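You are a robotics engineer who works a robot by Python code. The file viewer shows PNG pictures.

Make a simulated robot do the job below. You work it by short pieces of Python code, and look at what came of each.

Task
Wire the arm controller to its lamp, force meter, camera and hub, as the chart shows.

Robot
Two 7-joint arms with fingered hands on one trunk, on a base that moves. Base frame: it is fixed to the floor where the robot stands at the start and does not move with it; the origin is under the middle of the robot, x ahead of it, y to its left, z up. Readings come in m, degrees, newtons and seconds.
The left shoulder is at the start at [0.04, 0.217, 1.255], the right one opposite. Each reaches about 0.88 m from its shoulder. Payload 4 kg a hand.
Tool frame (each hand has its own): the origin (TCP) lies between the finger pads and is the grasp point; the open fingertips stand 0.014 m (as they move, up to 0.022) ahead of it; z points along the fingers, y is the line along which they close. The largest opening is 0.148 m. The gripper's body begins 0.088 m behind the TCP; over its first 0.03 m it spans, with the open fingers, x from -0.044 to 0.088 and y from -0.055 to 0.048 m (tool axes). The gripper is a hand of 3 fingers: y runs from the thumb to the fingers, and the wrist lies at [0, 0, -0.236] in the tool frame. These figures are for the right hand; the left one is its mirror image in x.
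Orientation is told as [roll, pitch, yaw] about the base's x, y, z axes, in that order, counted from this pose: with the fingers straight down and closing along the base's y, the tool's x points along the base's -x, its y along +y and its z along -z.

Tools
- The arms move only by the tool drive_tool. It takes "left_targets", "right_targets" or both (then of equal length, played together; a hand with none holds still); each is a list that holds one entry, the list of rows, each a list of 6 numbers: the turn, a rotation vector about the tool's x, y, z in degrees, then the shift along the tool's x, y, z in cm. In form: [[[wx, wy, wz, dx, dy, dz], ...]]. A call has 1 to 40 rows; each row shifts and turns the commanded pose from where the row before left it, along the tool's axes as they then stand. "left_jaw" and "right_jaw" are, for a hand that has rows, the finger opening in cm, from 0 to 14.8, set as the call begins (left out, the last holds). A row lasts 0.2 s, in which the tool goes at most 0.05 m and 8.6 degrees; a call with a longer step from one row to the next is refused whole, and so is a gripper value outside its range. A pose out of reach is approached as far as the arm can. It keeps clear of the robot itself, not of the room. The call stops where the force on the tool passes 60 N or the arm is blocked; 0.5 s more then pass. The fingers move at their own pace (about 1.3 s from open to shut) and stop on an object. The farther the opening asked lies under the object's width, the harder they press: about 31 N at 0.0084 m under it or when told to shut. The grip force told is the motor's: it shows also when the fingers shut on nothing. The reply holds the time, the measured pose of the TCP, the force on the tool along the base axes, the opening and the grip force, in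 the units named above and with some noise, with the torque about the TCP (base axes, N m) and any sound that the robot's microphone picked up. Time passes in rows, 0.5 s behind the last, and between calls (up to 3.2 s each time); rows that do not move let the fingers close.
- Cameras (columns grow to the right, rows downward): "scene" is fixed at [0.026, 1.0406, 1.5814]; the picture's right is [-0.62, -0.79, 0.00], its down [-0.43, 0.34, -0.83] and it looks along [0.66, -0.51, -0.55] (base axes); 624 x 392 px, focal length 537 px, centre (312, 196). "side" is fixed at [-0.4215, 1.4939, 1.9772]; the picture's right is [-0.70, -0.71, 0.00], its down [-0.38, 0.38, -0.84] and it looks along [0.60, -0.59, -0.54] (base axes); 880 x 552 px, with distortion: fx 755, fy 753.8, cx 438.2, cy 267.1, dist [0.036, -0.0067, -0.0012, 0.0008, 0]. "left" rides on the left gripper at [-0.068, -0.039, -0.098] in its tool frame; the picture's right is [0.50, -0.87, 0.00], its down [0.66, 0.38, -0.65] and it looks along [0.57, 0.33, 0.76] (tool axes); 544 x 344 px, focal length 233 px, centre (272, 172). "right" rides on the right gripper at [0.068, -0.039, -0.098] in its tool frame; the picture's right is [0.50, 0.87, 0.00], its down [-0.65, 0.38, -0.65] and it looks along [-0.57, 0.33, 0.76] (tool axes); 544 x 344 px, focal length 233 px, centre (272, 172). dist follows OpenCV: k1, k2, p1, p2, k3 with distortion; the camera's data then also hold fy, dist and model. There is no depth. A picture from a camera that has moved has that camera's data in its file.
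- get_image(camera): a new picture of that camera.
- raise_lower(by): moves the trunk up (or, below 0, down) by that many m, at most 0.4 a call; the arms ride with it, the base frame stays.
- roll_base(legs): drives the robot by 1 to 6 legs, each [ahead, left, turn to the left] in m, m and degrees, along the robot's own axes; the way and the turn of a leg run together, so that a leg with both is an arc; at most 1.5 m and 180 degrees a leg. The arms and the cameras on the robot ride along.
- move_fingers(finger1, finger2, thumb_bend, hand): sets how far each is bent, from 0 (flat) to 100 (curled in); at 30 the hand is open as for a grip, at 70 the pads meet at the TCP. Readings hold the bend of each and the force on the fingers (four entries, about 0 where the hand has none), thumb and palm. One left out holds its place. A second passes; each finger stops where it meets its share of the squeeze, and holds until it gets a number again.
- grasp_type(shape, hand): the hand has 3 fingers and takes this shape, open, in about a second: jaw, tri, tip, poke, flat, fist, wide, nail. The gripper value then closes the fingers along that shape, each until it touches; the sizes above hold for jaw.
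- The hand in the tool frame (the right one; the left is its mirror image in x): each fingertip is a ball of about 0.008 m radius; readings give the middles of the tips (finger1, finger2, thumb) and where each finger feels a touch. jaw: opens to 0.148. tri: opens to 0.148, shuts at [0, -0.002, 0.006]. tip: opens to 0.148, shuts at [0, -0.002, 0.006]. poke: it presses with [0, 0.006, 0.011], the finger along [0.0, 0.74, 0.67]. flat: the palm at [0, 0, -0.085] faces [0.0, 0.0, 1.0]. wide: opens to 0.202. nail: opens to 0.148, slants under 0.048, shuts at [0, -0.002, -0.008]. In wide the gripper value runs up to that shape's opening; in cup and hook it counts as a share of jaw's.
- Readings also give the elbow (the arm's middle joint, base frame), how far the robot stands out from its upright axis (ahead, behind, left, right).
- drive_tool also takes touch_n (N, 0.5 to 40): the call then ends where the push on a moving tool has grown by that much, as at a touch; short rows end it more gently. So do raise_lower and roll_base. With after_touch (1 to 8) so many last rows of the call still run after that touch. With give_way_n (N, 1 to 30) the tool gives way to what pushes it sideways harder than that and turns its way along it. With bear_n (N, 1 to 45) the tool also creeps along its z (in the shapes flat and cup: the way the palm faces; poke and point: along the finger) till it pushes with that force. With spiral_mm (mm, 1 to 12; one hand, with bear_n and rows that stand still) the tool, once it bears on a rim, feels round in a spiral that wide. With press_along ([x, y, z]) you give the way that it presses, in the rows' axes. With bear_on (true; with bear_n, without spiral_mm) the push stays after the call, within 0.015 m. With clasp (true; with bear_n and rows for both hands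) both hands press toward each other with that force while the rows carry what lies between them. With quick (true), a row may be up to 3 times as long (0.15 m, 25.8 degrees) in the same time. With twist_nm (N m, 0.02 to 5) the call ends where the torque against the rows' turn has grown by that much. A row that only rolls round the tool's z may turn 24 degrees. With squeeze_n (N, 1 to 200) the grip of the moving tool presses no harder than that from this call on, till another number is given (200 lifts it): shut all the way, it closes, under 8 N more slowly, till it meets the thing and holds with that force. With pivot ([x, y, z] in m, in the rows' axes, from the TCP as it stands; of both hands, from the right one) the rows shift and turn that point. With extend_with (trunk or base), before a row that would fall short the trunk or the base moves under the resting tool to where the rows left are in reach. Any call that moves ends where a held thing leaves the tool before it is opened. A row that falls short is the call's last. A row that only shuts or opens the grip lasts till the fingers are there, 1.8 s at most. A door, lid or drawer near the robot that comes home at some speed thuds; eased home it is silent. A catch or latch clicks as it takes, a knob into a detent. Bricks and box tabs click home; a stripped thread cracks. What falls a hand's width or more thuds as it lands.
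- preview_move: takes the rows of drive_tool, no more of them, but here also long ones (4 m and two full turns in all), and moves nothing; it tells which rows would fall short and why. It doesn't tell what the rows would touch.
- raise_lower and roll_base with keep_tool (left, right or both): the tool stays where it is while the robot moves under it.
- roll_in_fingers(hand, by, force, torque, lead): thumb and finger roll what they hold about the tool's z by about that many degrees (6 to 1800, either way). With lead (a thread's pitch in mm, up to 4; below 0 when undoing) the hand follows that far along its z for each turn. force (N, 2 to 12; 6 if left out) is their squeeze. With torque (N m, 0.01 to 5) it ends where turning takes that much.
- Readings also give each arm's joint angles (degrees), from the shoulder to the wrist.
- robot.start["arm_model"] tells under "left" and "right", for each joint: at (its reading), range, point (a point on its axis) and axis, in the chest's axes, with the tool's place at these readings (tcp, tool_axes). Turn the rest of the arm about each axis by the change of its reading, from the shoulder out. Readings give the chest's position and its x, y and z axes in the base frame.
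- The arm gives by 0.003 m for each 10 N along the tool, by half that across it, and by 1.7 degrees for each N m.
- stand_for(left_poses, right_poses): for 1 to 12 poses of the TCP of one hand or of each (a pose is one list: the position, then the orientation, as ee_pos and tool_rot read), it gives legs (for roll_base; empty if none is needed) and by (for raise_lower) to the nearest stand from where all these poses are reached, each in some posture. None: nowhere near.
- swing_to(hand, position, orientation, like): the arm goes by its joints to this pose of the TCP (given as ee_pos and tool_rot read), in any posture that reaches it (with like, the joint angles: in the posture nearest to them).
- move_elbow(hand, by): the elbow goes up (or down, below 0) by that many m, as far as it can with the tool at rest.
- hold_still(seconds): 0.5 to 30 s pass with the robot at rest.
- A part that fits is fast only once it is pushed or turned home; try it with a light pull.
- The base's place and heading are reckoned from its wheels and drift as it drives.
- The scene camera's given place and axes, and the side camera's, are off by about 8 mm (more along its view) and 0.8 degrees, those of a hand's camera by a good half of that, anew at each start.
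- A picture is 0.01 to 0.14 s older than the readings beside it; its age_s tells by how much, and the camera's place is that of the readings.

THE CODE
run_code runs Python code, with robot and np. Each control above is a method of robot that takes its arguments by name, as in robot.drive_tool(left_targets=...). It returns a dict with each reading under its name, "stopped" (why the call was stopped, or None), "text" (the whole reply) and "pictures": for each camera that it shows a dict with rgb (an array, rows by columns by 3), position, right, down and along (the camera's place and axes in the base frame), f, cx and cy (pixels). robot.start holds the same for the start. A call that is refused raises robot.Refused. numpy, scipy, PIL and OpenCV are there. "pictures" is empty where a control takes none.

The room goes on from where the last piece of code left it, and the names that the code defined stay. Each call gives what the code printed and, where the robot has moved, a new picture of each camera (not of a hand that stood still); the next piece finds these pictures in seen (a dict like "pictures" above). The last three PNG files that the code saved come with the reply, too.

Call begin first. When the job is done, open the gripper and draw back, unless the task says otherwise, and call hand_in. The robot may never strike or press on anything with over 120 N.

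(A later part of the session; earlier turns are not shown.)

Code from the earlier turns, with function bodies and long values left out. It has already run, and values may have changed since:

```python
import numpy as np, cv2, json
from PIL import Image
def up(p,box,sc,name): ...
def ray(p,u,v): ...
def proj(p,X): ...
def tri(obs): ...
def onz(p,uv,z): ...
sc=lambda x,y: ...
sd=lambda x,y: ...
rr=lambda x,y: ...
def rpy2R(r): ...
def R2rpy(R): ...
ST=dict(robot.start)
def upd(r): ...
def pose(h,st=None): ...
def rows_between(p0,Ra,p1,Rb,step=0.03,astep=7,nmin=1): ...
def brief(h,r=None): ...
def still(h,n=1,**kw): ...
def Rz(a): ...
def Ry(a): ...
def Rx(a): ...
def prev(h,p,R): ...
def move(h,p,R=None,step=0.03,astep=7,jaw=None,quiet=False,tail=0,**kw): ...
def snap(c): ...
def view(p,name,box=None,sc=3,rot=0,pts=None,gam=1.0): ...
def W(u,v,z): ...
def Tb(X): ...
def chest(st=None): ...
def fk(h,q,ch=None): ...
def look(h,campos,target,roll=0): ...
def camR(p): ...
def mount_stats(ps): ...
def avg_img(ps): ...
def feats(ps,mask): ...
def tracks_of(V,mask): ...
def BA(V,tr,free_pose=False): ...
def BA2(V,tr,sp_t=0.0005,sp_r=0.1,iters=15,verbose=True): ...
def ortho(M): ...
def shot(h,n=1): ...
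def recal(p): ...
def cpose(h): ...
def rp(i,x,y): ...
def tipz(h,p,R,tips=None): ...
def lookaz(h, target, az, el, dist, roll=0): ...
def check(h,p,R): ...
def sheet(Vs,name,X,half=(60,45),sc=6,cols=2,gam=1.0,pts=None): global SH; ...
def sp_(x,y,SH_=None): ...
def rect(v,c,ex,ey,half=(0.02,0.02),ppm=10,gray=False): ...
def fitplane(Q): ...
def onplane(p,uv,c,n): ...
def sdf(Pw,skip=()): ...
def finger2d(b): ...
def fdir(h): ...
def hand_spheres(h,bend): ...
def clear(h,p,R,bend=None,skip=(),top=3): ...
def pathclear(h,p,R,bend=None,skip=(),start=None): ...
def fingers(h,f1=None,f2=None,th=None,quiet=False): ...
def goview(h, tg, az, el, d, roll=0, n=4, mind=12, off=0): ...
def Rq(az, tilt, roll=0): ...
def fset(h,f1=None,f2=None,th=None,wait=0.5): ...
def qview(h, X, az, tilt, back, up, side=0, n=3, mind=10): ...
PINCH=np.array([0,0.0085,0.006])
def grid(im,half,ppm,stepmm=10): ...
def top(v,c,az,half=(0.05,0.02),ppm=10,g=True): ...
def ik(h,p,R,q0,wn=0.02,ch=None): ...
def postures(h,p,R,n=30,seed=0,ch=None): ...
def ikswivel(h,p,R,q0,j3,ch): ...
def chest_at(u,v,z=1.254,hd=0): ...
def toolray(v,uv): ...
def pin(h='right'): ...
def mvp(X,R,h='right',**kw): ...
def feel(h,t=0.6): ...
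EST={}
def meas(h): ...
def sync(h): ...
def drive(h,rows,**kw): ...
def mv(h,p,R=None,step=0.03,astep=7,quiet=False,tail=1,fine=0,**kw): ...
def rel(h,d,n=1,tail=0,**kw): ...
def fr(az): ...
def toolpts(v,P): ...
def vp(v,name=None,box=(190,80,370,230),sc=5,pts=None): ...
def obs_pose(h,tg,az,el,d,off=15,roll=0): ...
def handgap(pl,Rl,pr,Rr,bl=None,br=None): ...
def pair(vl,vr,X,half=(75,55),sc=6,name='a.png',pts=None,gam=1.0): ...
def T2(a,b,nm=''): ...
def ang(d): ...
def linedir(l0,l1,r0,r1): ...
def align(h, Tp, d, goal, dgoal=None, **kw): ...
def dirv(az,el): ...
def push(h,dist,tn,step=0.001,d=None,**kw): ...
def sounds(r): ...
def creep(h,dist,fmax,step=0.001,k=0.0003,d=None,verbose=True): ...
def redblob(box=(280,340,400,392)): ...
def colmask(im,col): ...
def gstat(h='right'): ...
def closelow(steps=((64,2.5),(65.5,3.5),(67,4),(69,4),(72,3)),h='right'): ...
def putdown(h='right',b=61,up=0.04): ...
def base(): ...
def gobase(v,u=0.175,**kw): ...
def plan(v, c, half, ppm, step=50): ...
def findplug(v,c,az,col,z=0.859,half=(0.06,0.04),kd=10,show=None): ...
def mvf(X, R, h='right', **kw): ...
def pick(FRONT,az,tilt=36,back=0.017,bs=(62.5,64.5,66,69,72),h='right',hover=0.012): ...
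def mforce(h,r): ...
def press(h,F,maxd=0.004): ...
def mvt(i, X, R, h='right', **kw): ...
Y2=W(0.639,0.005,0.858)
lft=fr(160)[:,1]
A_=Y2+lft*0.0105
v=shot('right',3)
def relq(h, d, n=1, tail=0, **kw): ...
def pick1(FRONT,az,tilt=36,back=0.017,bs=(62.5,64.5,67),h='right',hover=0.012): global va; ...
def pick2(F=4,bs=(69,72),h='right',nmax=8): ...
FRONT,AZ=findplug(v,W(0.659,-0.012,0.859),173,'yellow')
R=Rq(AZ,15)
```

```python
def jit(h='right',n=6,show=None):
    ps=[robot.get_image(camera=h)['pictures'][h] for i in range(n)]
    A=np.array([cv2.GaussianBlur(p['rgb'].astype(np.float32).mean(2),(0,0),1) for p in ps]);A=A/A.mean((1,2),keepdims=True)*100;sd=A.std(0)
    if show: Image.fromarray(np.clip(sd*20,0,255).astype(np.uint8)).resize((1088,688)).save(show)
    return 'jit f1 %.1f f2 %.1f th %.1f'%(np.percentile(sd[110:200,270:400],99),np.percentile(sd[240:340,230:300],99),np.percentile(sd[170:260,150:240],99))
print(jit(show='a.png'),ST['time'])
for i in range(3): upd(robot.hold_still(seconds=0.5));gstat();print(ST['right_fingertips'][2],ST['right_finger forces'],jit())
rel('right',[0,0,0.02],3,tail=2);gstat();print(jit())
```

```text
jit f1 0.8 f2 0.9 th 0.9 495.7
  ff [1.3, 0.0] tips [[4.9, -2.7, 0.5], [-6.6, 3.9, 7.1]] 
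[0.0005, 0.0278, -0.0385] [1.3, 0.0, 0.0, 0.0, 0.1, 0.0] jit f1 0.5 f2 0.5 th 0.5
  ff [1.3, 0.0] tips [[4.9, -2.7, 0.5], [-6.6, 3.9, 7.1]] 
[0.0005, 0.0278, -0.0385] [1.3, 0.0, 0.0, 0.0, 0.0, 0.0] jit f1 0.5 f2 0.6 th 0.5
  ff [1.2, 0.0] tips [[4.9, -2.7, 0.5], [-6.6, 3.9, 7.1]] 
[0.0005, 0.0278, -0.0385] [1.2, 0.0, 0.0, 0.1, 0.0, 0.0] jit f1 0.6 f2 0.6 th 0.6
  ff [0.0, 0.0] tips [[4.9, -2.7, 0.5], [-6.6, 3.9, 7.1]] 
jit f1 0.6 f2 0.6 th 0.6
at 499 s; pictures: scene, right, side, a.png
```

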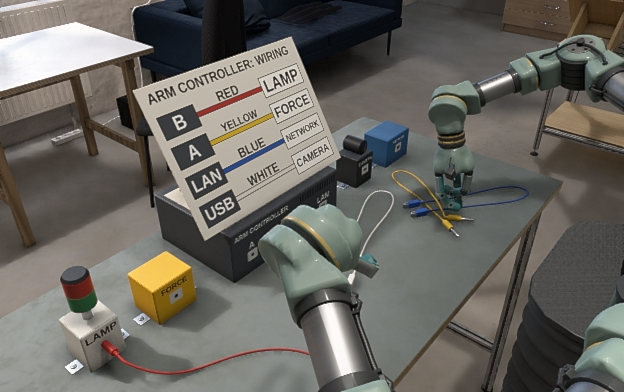

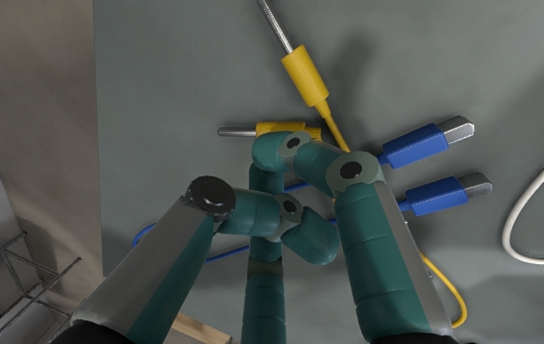

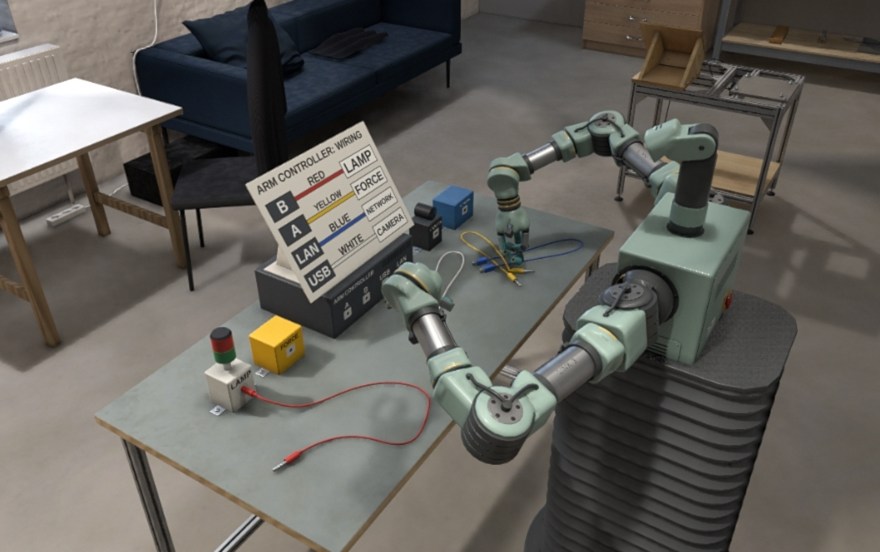

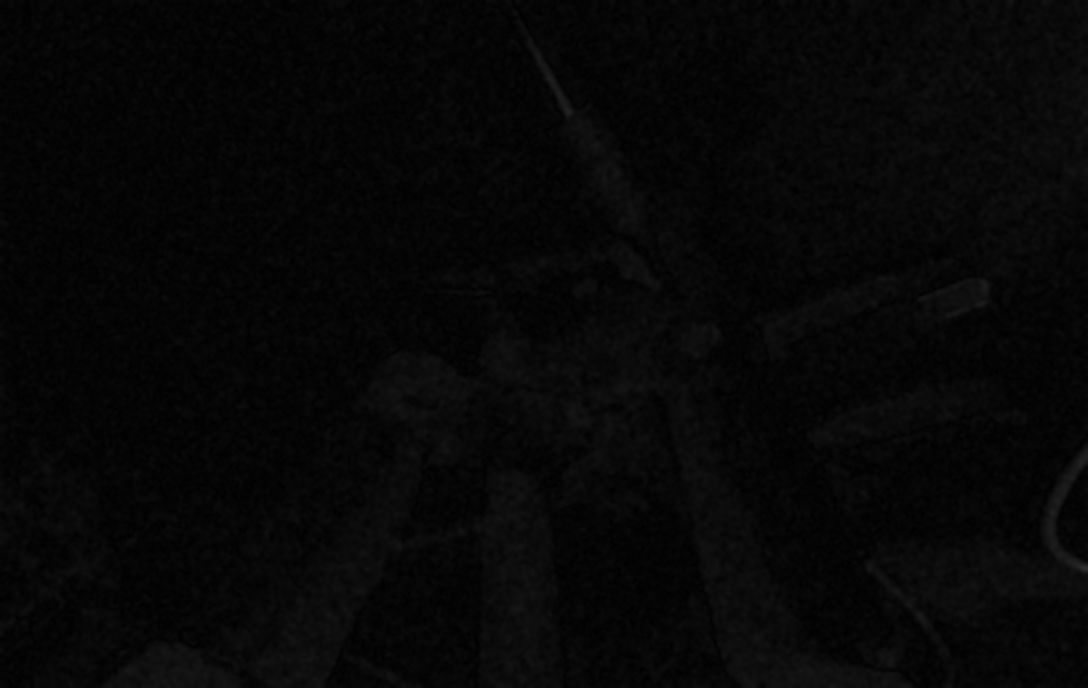

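```python
fingers('right',70,70,quiet=True);fset('right',56,56)
mvf(W(0.63,-0.03,0.895),Rq(110,30))
v=shot('right',3)
Image.fromarray(plan(v,W(0.67,-0.01,0.857),(0.09,0.09),7,10)).save('a.png')
```

```text
right bend [56.0, 56.0, 100.0] ff [0.0, 0.1, 0.0, 0.0, 0.0, 0.0] gf 0.0 tips [[30.0, 18.0, 6.0], [-29.7, 17.4, 6.9], [-0.3, 27.9, -38.3]] F [-0.1  0.3  0.2]
right t 504.9 uvz [ 0.6299 -0.0265  0.9015] F [-0.1 -0.9  0.4] err mm [ 1.4 -0.6 -2.9] deg [ 0.1 -0.2 -0. ] stop None
at 505 s; pictures: scene, right, side, a.png
```

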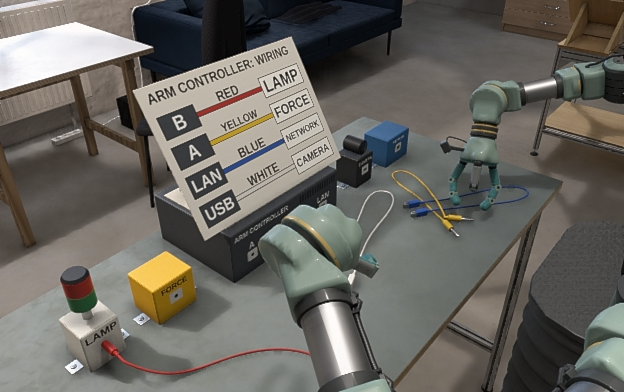

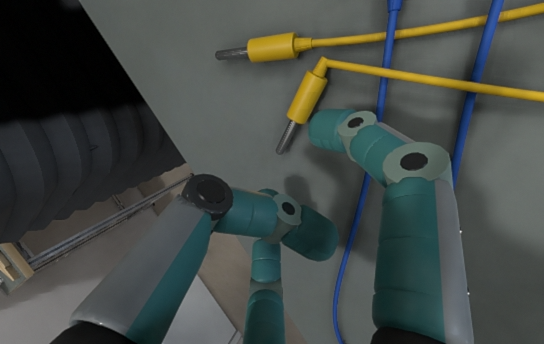

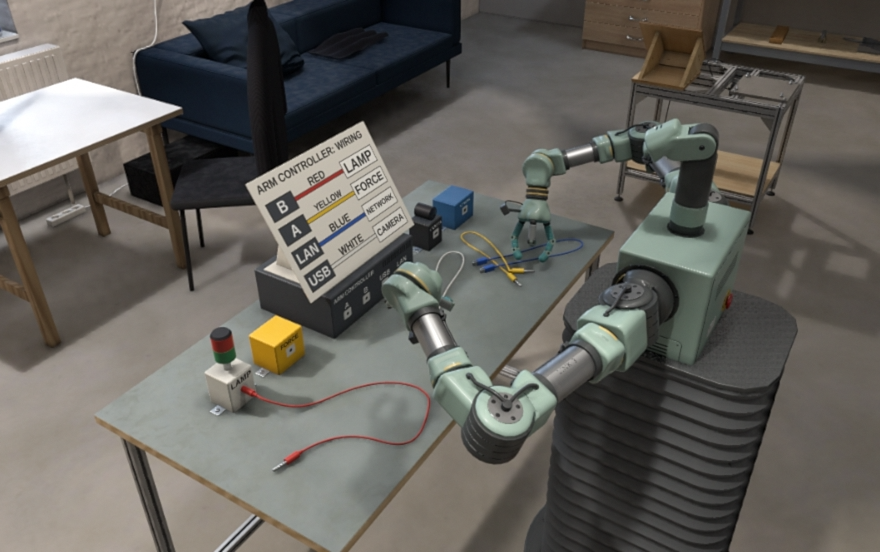

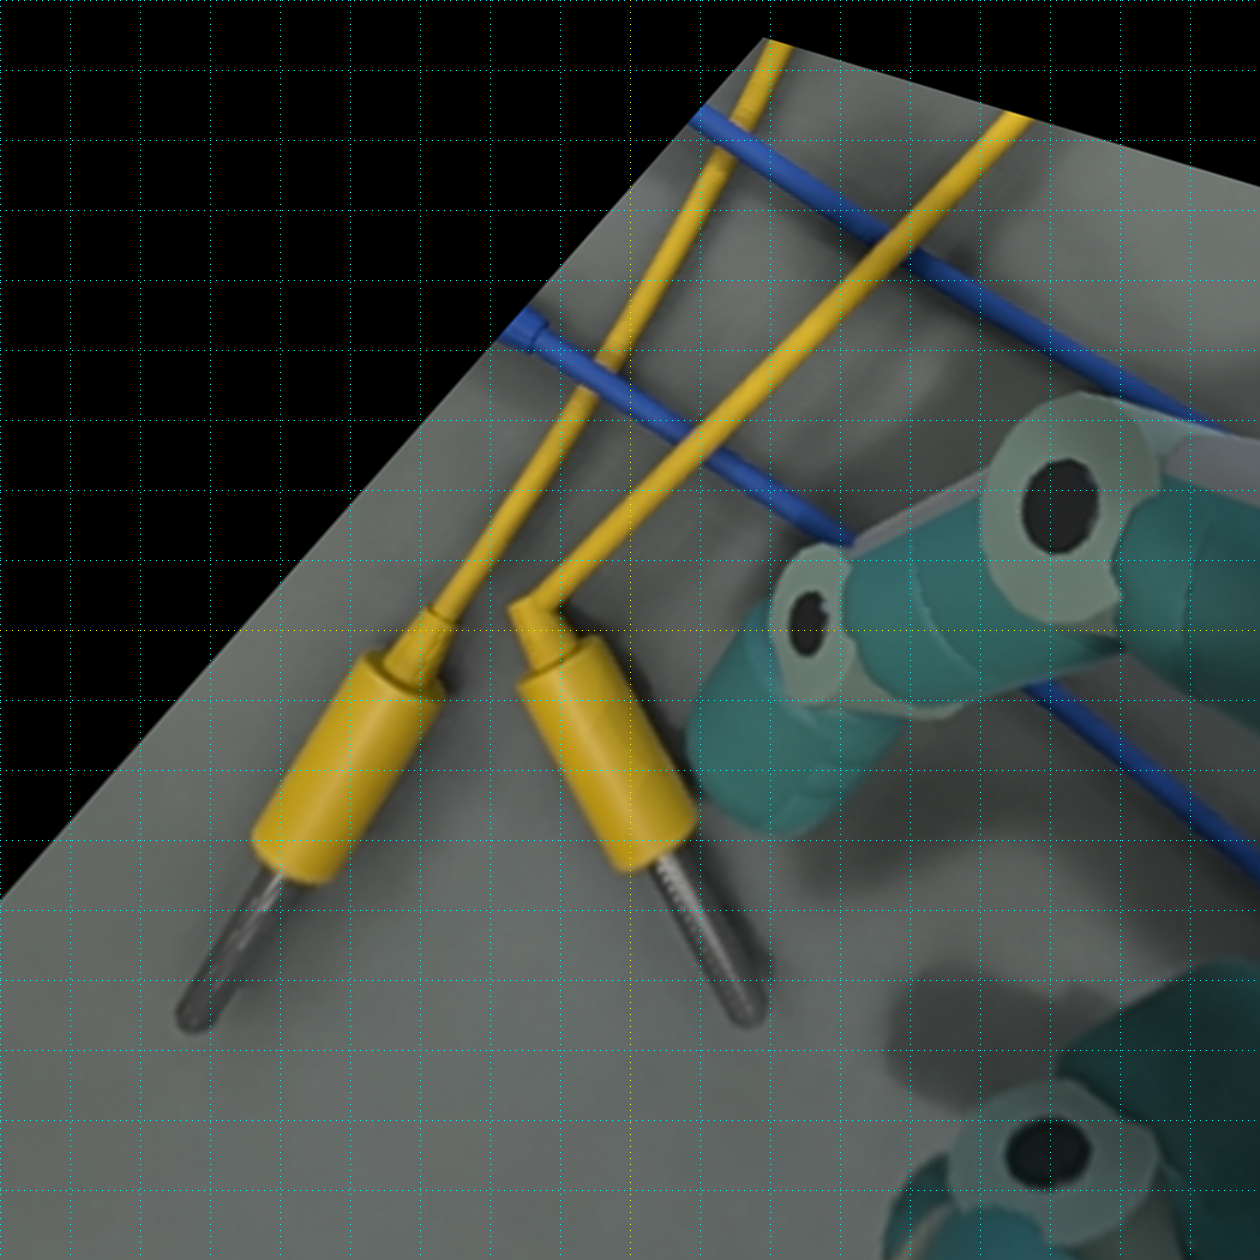

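```python
HEARD=[]
def upd(r):
    for k in list(ST):
        if k.endswith('_touch') or k.endswith('_mean force'): del ST[k]
    ST.update({k:v for k,v in r.items() if k!='pictures'})
    for l in r.get('text','').split('\n'):
        if l.startswith('heard'): HEARD.append((r.get('time'),l));print('**',l)
    return r
Y1=W(0.652,-0.007,0.859)
R=Rq(29,36);print(check('right',Y1+[0,0,0.03]-R@PINCH,R))
mvf(Y1+fr(29)@[-0.035,-0.006,0.028],R)
v=shot('right',3);FRONT,AZ=findplug(v,Y1,209,'yellow',show='a.png');print(ST['right_joint angles'])
```

```text
every row is in reach
right t 507.9 uvz [ 0.6275 -0.0291  0.8975] F [-0.5  0.9  0.3] err mm [ 0.2 -1.5  0.7] deg [-0.1  0.2 -0. ] stop None
plug front [ 0.6421 -0.0127  0.859 ] az 209.6 width 16.0..16.5 len 36.5
[89.5, 71.9, -107.3, 132.1, -141.9, 56.2, 29.1]
at 508 s; pictures: scene, right, side, a.png
```

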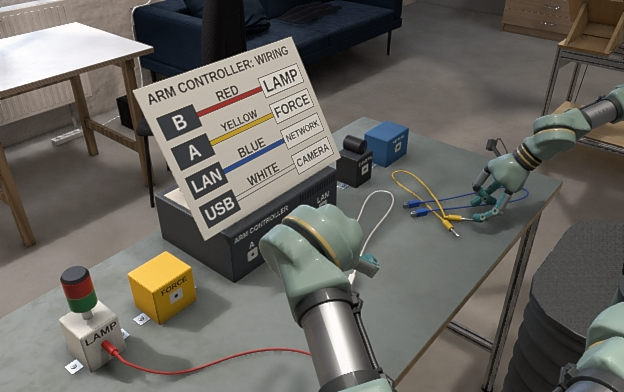

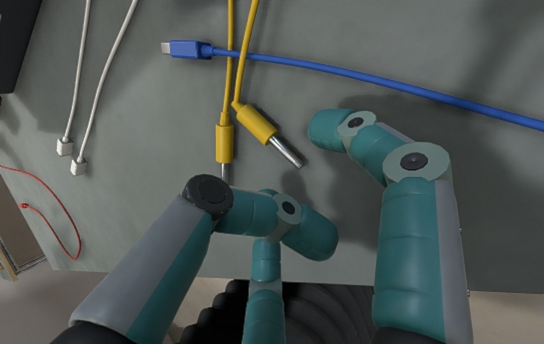

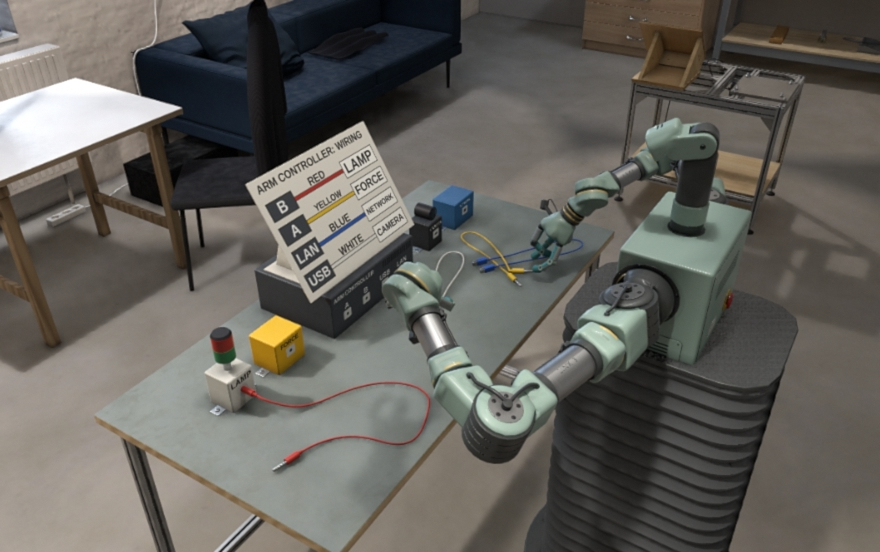

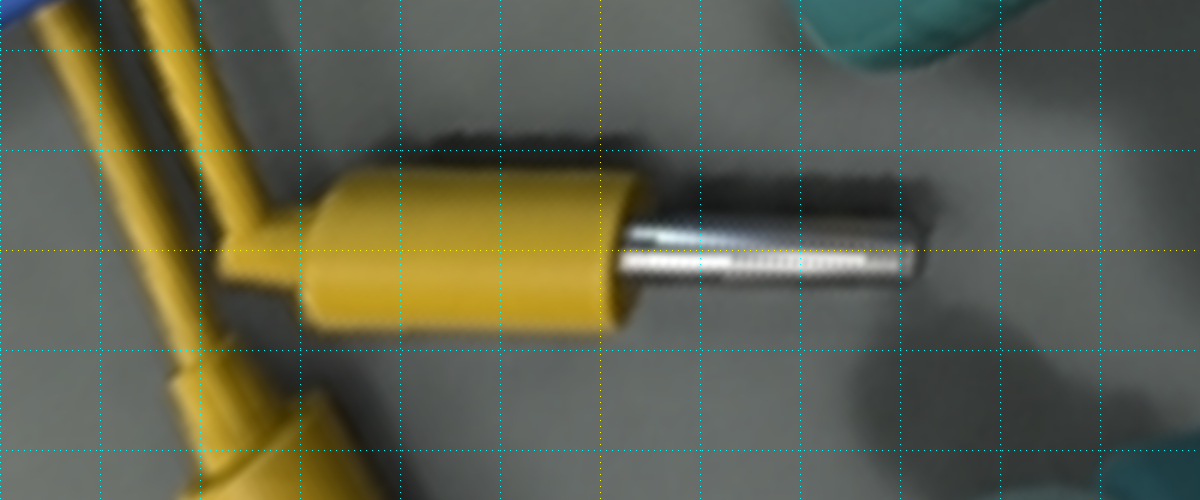

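```python
G=FRONT-fr(AZ)[:,0]*0.009
if pick1(G,AZ-180,36,back=0,bs=(63.5,64.5,65.5)):
    print(jit())
    for b in(66,66.5,67):
        fingers('right',b,b,quiet=True);print(b,jit(),end='');gstat();f=feel('right');print('    ',f.round(1),jit(),end='');gstat()
    Image.fromarray(np.hstack([vp(va),vp(shot('right',2))])).save('a.png')
```

```text
touch [ 0.651  -0.0098  0.8612] True  ff [1.1, 1.1] tips [[18.1, 11.7, 5.2], [-18.9, 11.8, 5.1]] contact dz mm [-8.8 -8. ]
[notice]64.5 [0.2 0.3 0.2]  ff [0.0, 0.0] tips [[16.3, 9.8, 6.3], [-16.8, 9.8, 6.5]] 
65.5 [-0.4  0.1  0.1]  ff [0.0, 0.0] tips [[15.4, 9.0, 5.4], [-14.5, 8.8, 6.5]] 
jit f1 0.7 f2 0.6 th 0.6
66 jit f1 0.5 f2 0.5 th 0.6  ff [0.2, 0.1] tips [[13.3, 9.0, 6.0], [-13.8, 8.3, 5.6]] 
     [0.1 0.  0. ] jit f1 0.7 f2 0.7 th 0.8  ff [0.3, 0.2] tips [[13.3, 9.0, 6.0], [-13.8, 8.3, 5.6]] 
66.5 jit f1 0.5 f2 0.5 th 0.5  ff [0.3, 0.3] tips [[13.3, 9.0, 6.0], [-13.8, 8.3, 5.6]] 
     [ 0.  -0.1  0.3] jit f1 0.6 f2 0.5 th 0.6  ff [0.2, 0.3] tips [[13.3, 9.0, 6.0], [-13.8, 8.3, 5.6]] 
67 jit f1 0.7 f2 0.7 th 0.7  ff [3.5, 3.5] tips [[11.7, 6.1, 6.2], [-11.6, 6.3, 5.5]] contact dz mm [-2.4 -2.6]
     [-0.  -0.2  0.3] jit f1 0.5 f2 0.5 th 0.5  ff [3.4, 3.5] tips [[11.7, 6.1, 6.2], [-11.6, 6.3, 5.5]] contact dz mm [-2.  -1.8]
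at 523 s; pictures: scene, right, side, a.png
```

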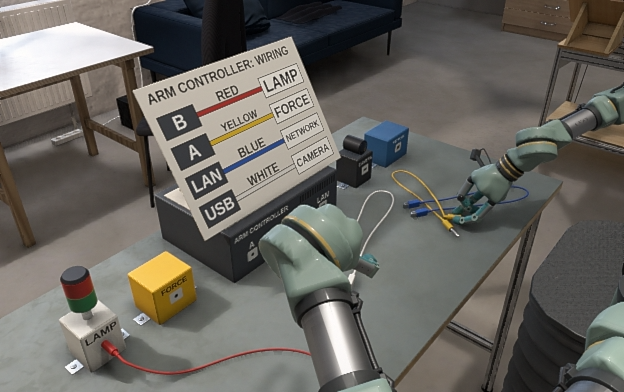

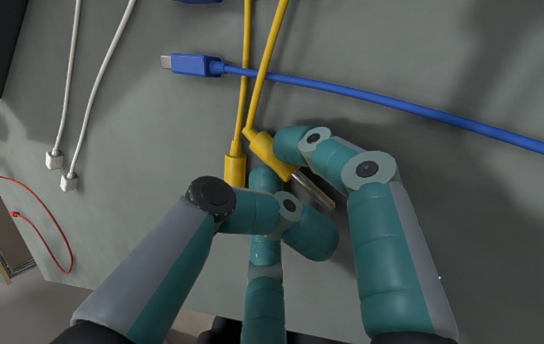

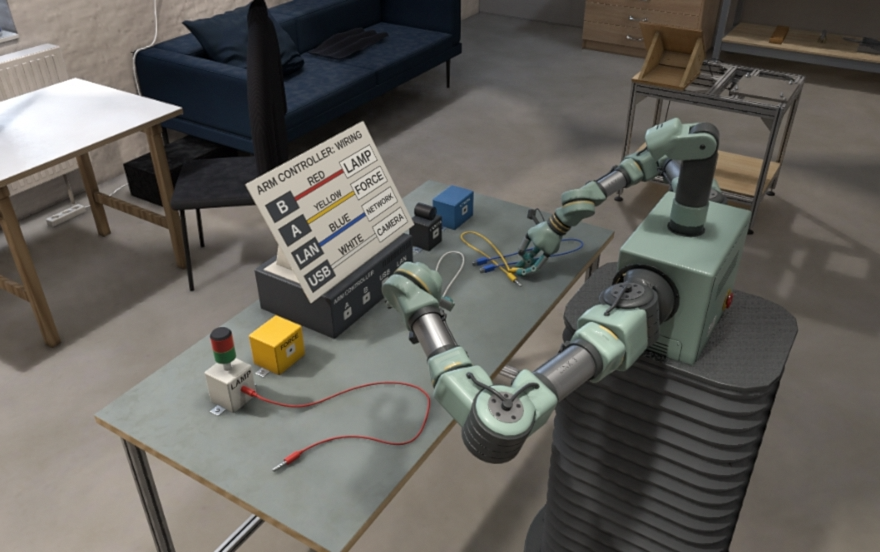

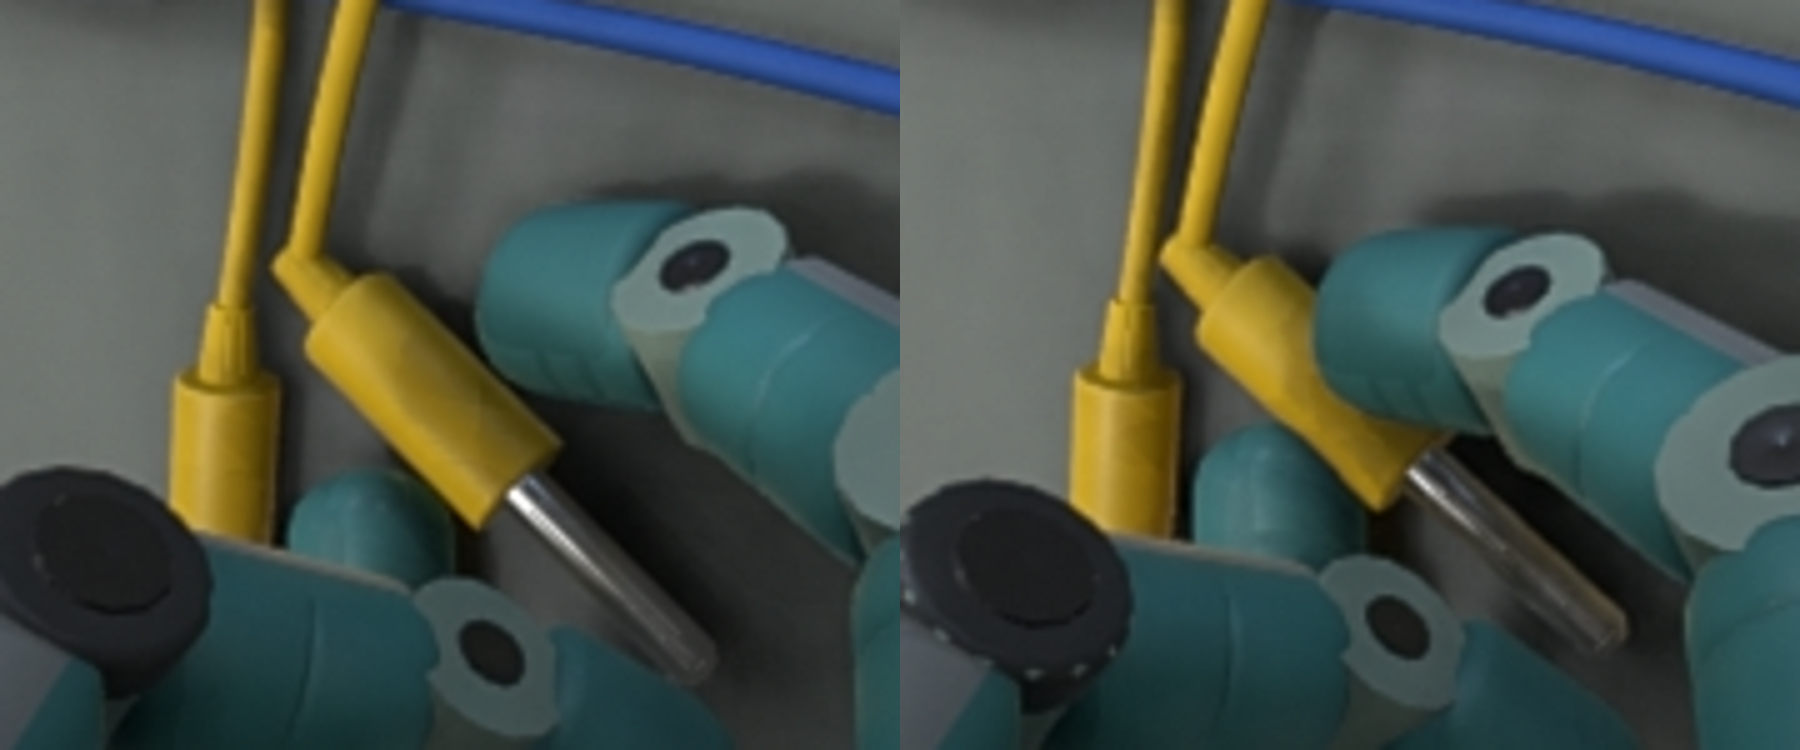

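```python
h='right'
for i in range(6):
    r=rel(h,[0,0,-0.0007],1,tail=3);f=mforce(h,r);print('Fz %.1f'%f[2],jit(n=4),end='');gstat(h)
    if f[2]>3: break
relq(h,[0,0,0.012],6,tail=2);print('lifted',jit(),end='');gstat(h)
upd(robot.hold_still(seconds=2));print(jit(),end='');gstat(h)
vp(shot(h,2),'a.png');
```

```text
Fz 0.1 jit f1 0.5 f2 0.5 th 0.6  ff [3.5, 3.5] tips [[11.7, 6.1, 6.2], [-11.6, 6.3, 5.5]] contact dz mm [-3.  -1.9]
Fz -0.0 jit f1 0.5 f2 0.5 th 0.5  ff [4.1, 3.7] tips [[11.7, 6.1, 6.2], [-11.6, 6.3, 5.5]] contact dz mm [-0.2 -1.9]
Fz 0.7 jit f1 0.5 f2 0.6 th 0.6  ff [3.8, 3.8] tips [[11.7, 6.1, 6.2], [-11.6, 6.3, 5.5]] contact dz mm [-1.2 -0.8]
Fz 1.9 jit f1 0.8 f2 0.7 th 0.8  ff [2.1, 3.0] tips [[13.5, 6.6, 6.8], [-14.1, 7.3, 8.4]] contact dz mm [-2.7 -3.7]
Fz 1.8 jit f1 0.5 f2 0.5 th 0.5  ff [4.4, 3.9] tips [[13.4, 6.0, 5.8], [-13.5, 6.7, 5.6]] contact dz mm [-1.8 -1.3]
Fz 3.0 jit f1 0.7 f2 0.7 th 0.7  ff [4.9, 4.2] tips [[12.1, 7.9, 6.3], [-13.3, 6.6, 5.8]] contact dz mm [-1.6 -2.6]
lifted jit f1 0.5 f2 0.5 th 0.5  ff [3.5, 3.2] tips [[11.5, 12.1, 6.5], [-13.8, 8.9, 7.5]] contact dz mm [-1.  -1.6]
jit f1 0.6 f2 0.5 th 0.6  ff [3.6, 3.1] tips [[11.5, 12.1, 6.5], [-13.8, 8.9, 7.5]] contact dz mm [-1.  -1.6]
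at 534 s; pictures: scene, right, side, a.png
```

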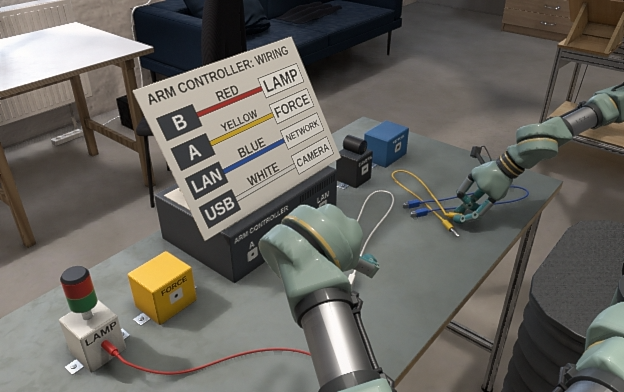

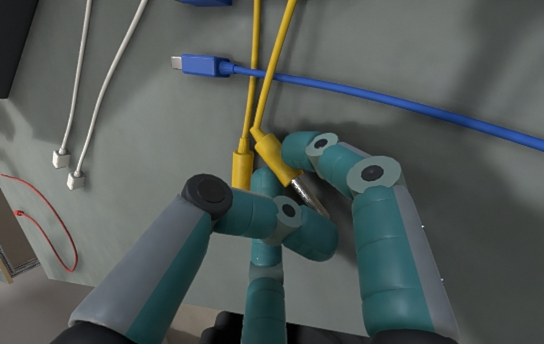

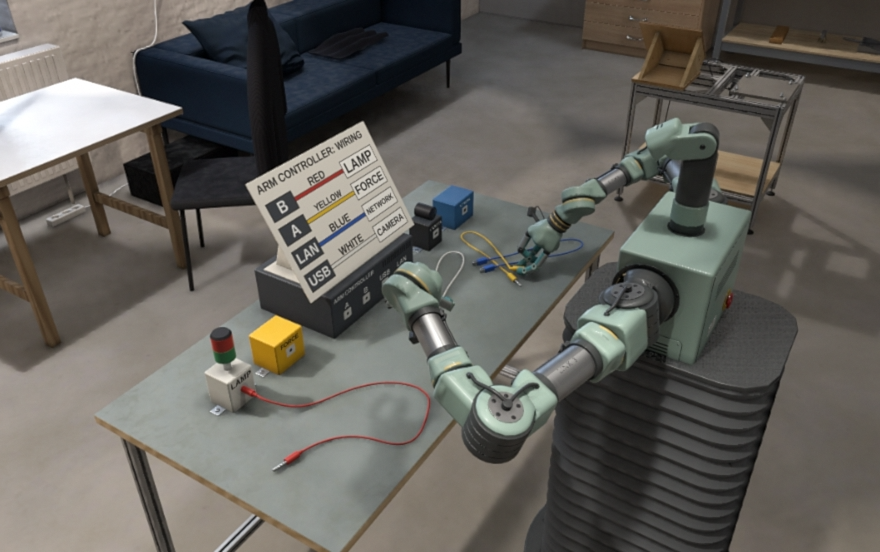

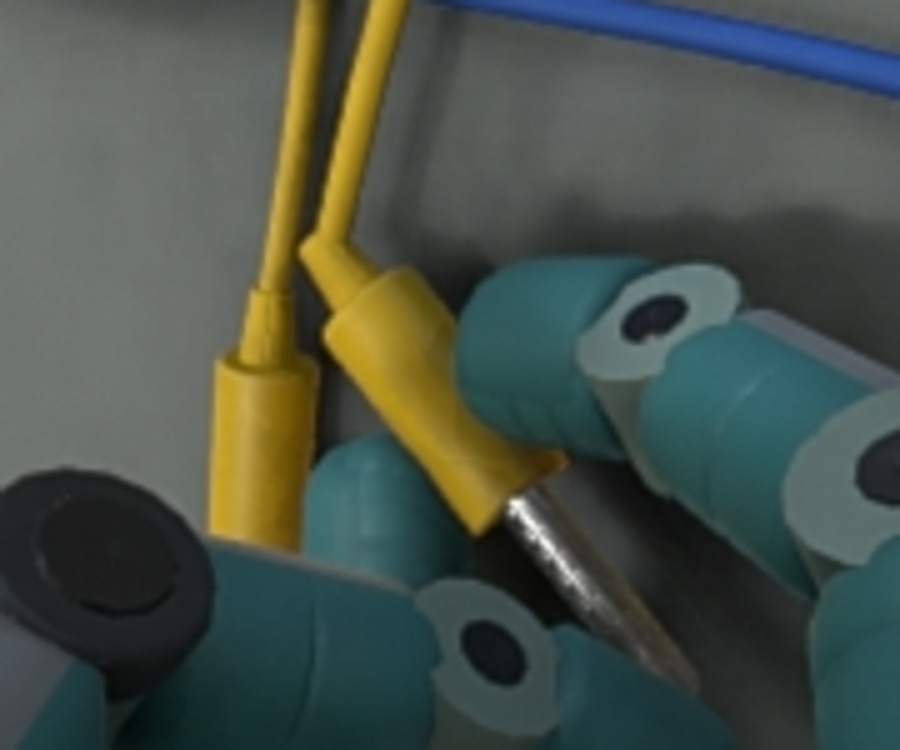

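```python
relq(h,[0,0,0.06],5,tail=1);gstat()
for az,tl in[(-40,30),(-20,30),(0,30)]:
    R=Rq(az,tl);print(az,check('right',W(0.70,0.16,0.92)-R@PINCH,R)[:160])
```

```text
ff [3.4, 3.2] tips [[11.5, 12.1, 6.5], [-13.8, 8.9, 7.5]] contact dz mm [-1.2 -1.7]
-40 every row is in reach
-20 every row is in reach
0 every row is in reach
at 535 s; pictures: scene, right, side
```

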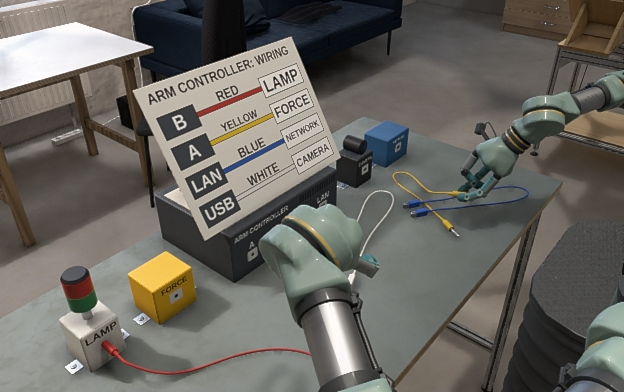

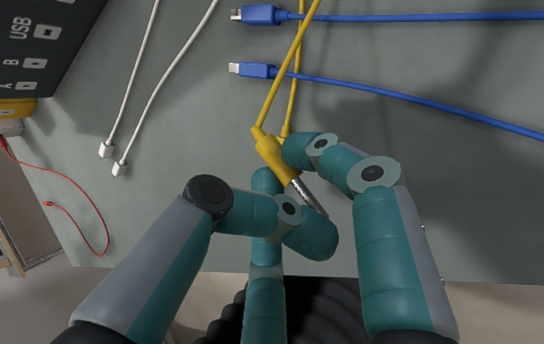

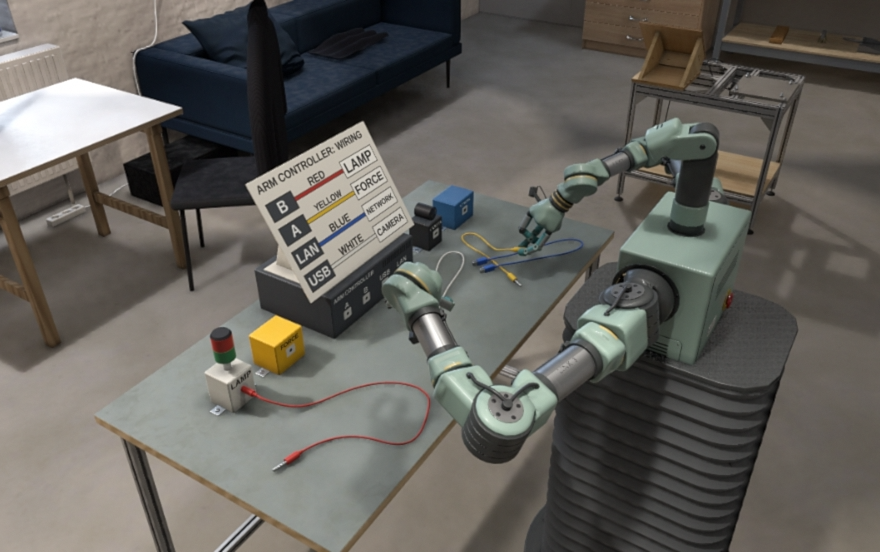

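```python
mvp(W(0.70,0.06,0.97),Rq(0,30),step=0.015,astep=4,quiet=True);gstat()
mvp(W(0.74,0.15,0.95),Rq(-45,30),step=0.015,astep=4);gstat();print(ST['right_joint angles'])
```

```text
ff [3.2, 3.1] tips [[11.5, 12.1, 6.5], [-13.8, 8.9, 7.5]] contact dz mm [-0.9 -0.8]
right t 540.4 uvz [0.7431 0.1472 0.9593] F [-0.6  0.  -0.7] err mm [ 0.   0.2 -0.2] deg [-0.1 -0.3  0.1] stop None
  ff [3.2, 3.0] tips [[11.5, 12.1, 6.5], [-13.8, 8.9, 7.5]] contact dz mm [-2.  -1.6]
[99.3, 12.2, -104.2, 93.0, -145.2, 115.8, 86.4]
at 540 s; pictures: scene, right, side
```

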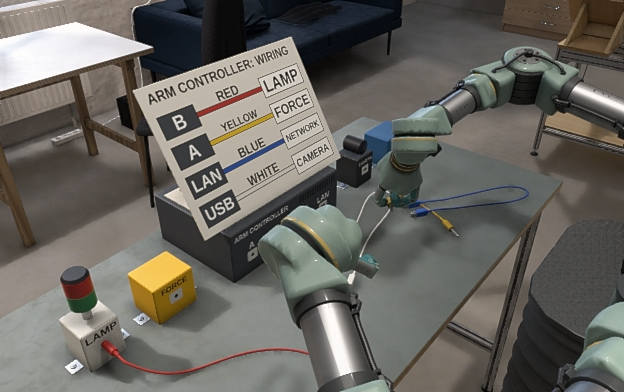

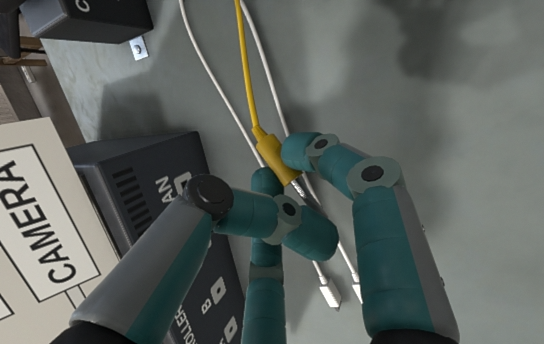

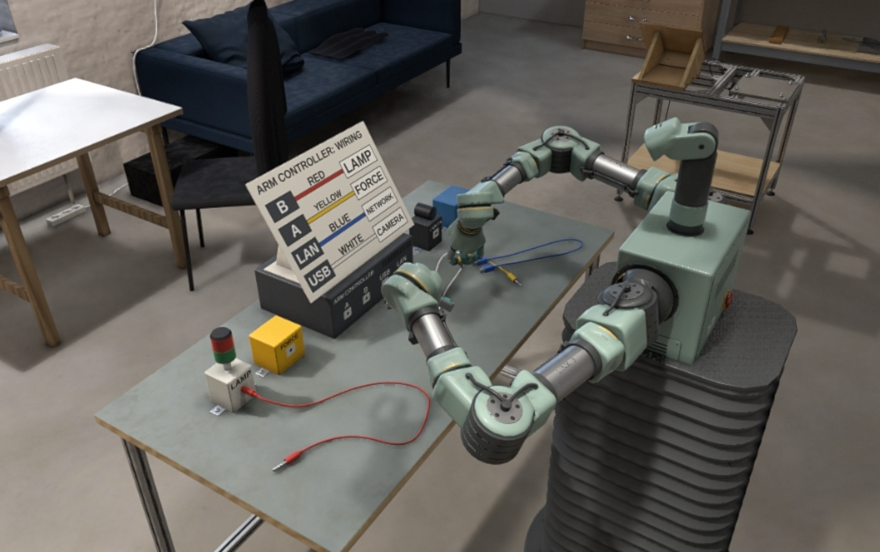

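```python
pl,Rl=obs_pose('left',W(0.76,0.02,0.86),-62,32,0.50,off=20);print(Tb(pl),check('left',pl,Rl)[:200],pathclear('left',pl,Rl),handgap(pl,Rl,*EST['right']))
fingers('left',30,None,30,quiet=True)
vl=shot('left',3);view(vl,'a.png',box=(120,0,340,120),sc=8,rot=180);gstat()
```

```text
[0.6149 0.2868 1.0938] every row is in reach ('table/th', 209.6) 7
  ff [3.3, 3.0] tips [[11.5, 12.1, 6.5], [-13.8, 8.9, 7.5]] contact dz mm [-1.4 -1.3]
at 542 s; pictures: scene, left, side, a.png
```

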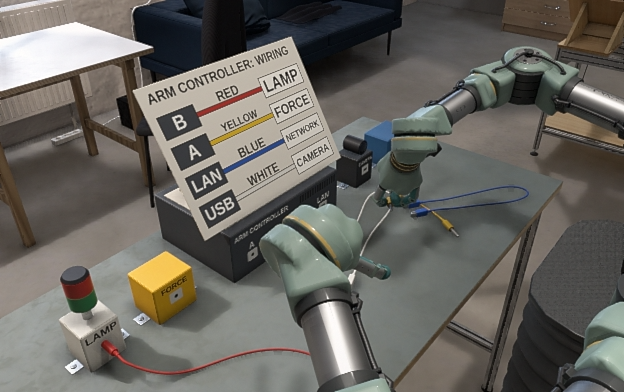

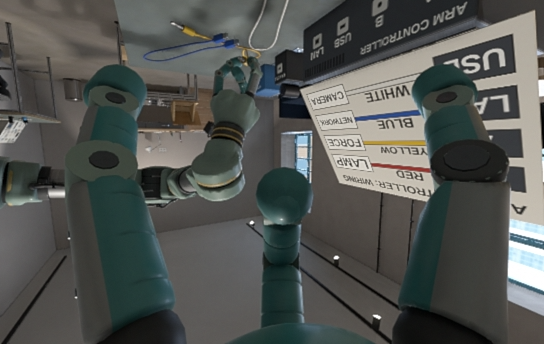

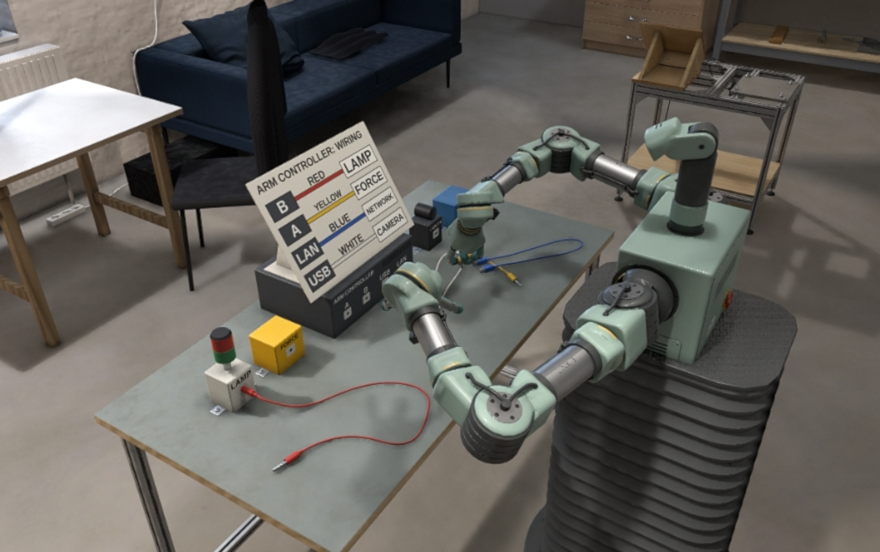

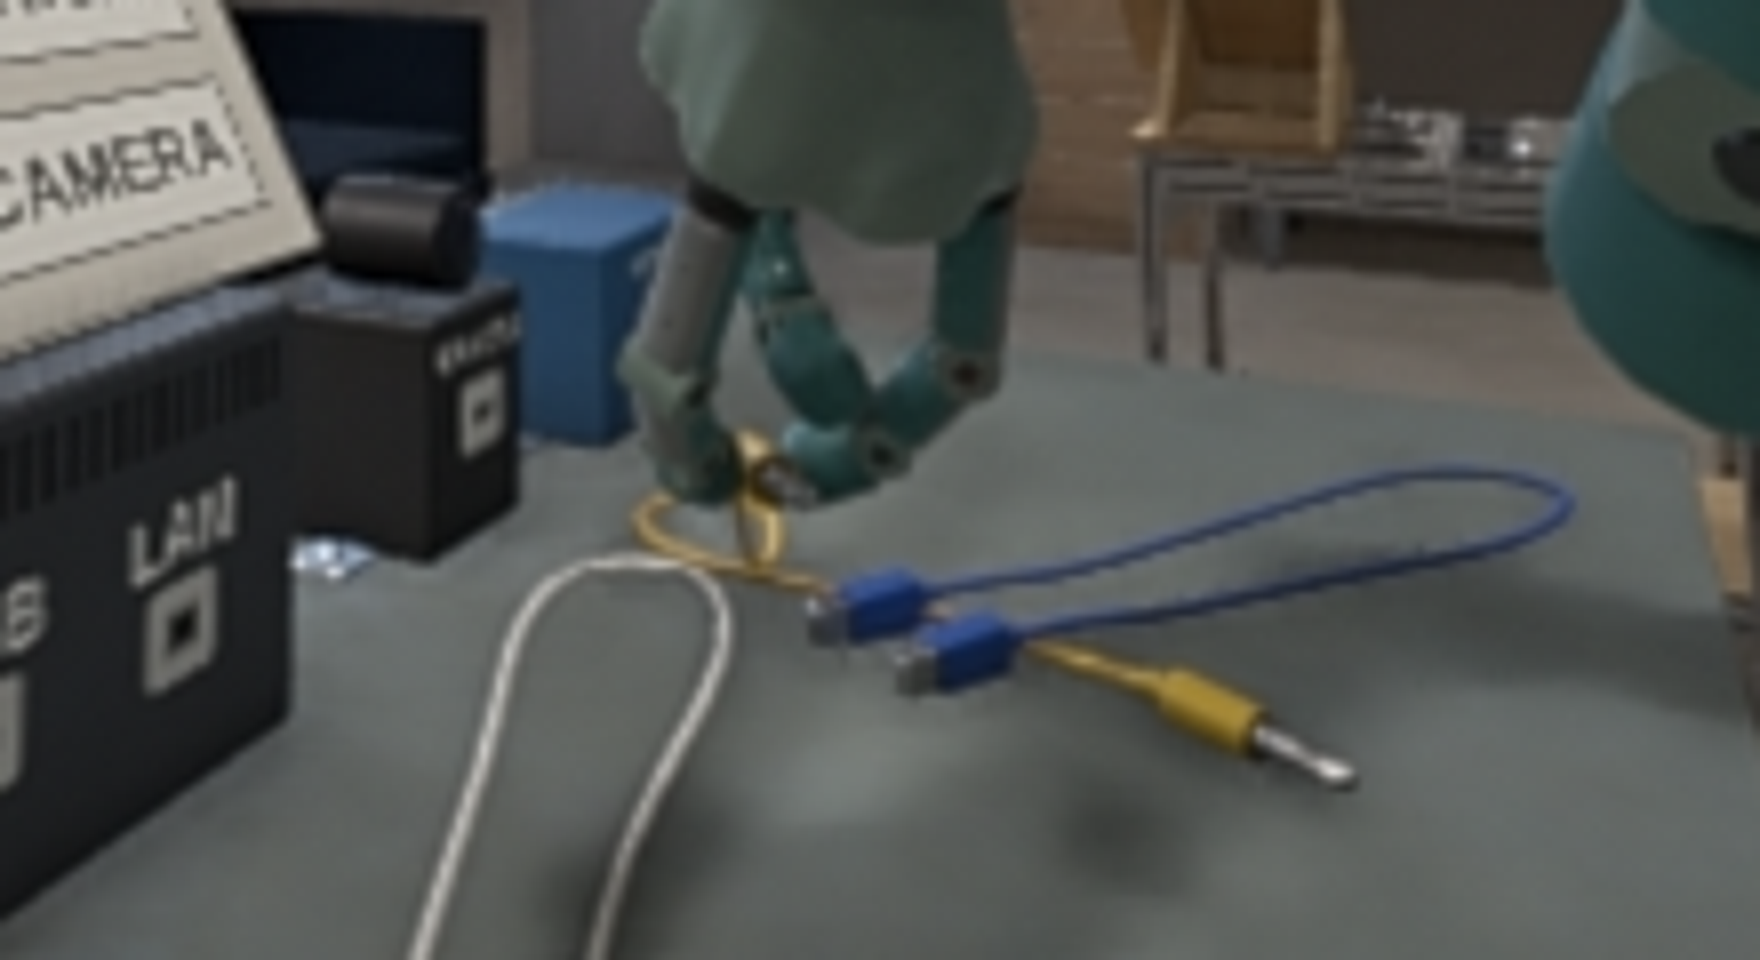

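```python
def putdown(h='right',up=0.04,bs=(65,62),lim=0.06):
    r=relq(h,[0,0,-lim],30,touch_n=1.5);print('down',Tb(pin()[0]),r['stopped'],end='');gstat(h)
    relq(h,[0,0,0.003],1)
    for b in bs:
        fingers(h,b,b,quiet=True);relq(h,[0,0,0.001],1)
    if up: relq(h,[0,0,up],4,tail=1)
mvp(W(0.715,0.185,0.93),Rq(-50,33),step=0.015,astep=4,quiet=True)
mvp(W(0.70,0.195,0.885),Rq(-50,36),step=0.015,astep=4);gstat()
putdown(lim=0.035)
mvf(W(0.68,0.03,0.95),Rq(40,30))
```

```text
right t 545.1 uvz [0.703  0.1925 0.8944] F [-0.2  0.  -0.5] err mm [ 0.9  0.1 -0.4] deg [ 0.1  0.2 -0. ] stop None
  ff [3.2, 3.1] tips [[11.5, 12.1, 6.5], [-13.8, 8.9, 7.5]] contact dz mm [-0.7 -1.3]
down [0.699  0.1967 0.8616] stopped in row 23 (right hand): the force on the tool changed by as much as was asked; the commanded pose now lies on the row's line, as far along as the tool got  ff [3.3, 3.6] tips [[11.5, 12.1, 6.5], [-14.6, 8.1, 6.5]] contact dz mm [-1.4 -2.2]
right t 558.4 uvz [0.6842 0.0332 0.9607] F [-0.5 -0.4 -0.6] err mm [0.8 0.4 1.3] deg [ 0.1 -0.1  0.2] stop None
at 558 s; pictures: scene, right, side
```

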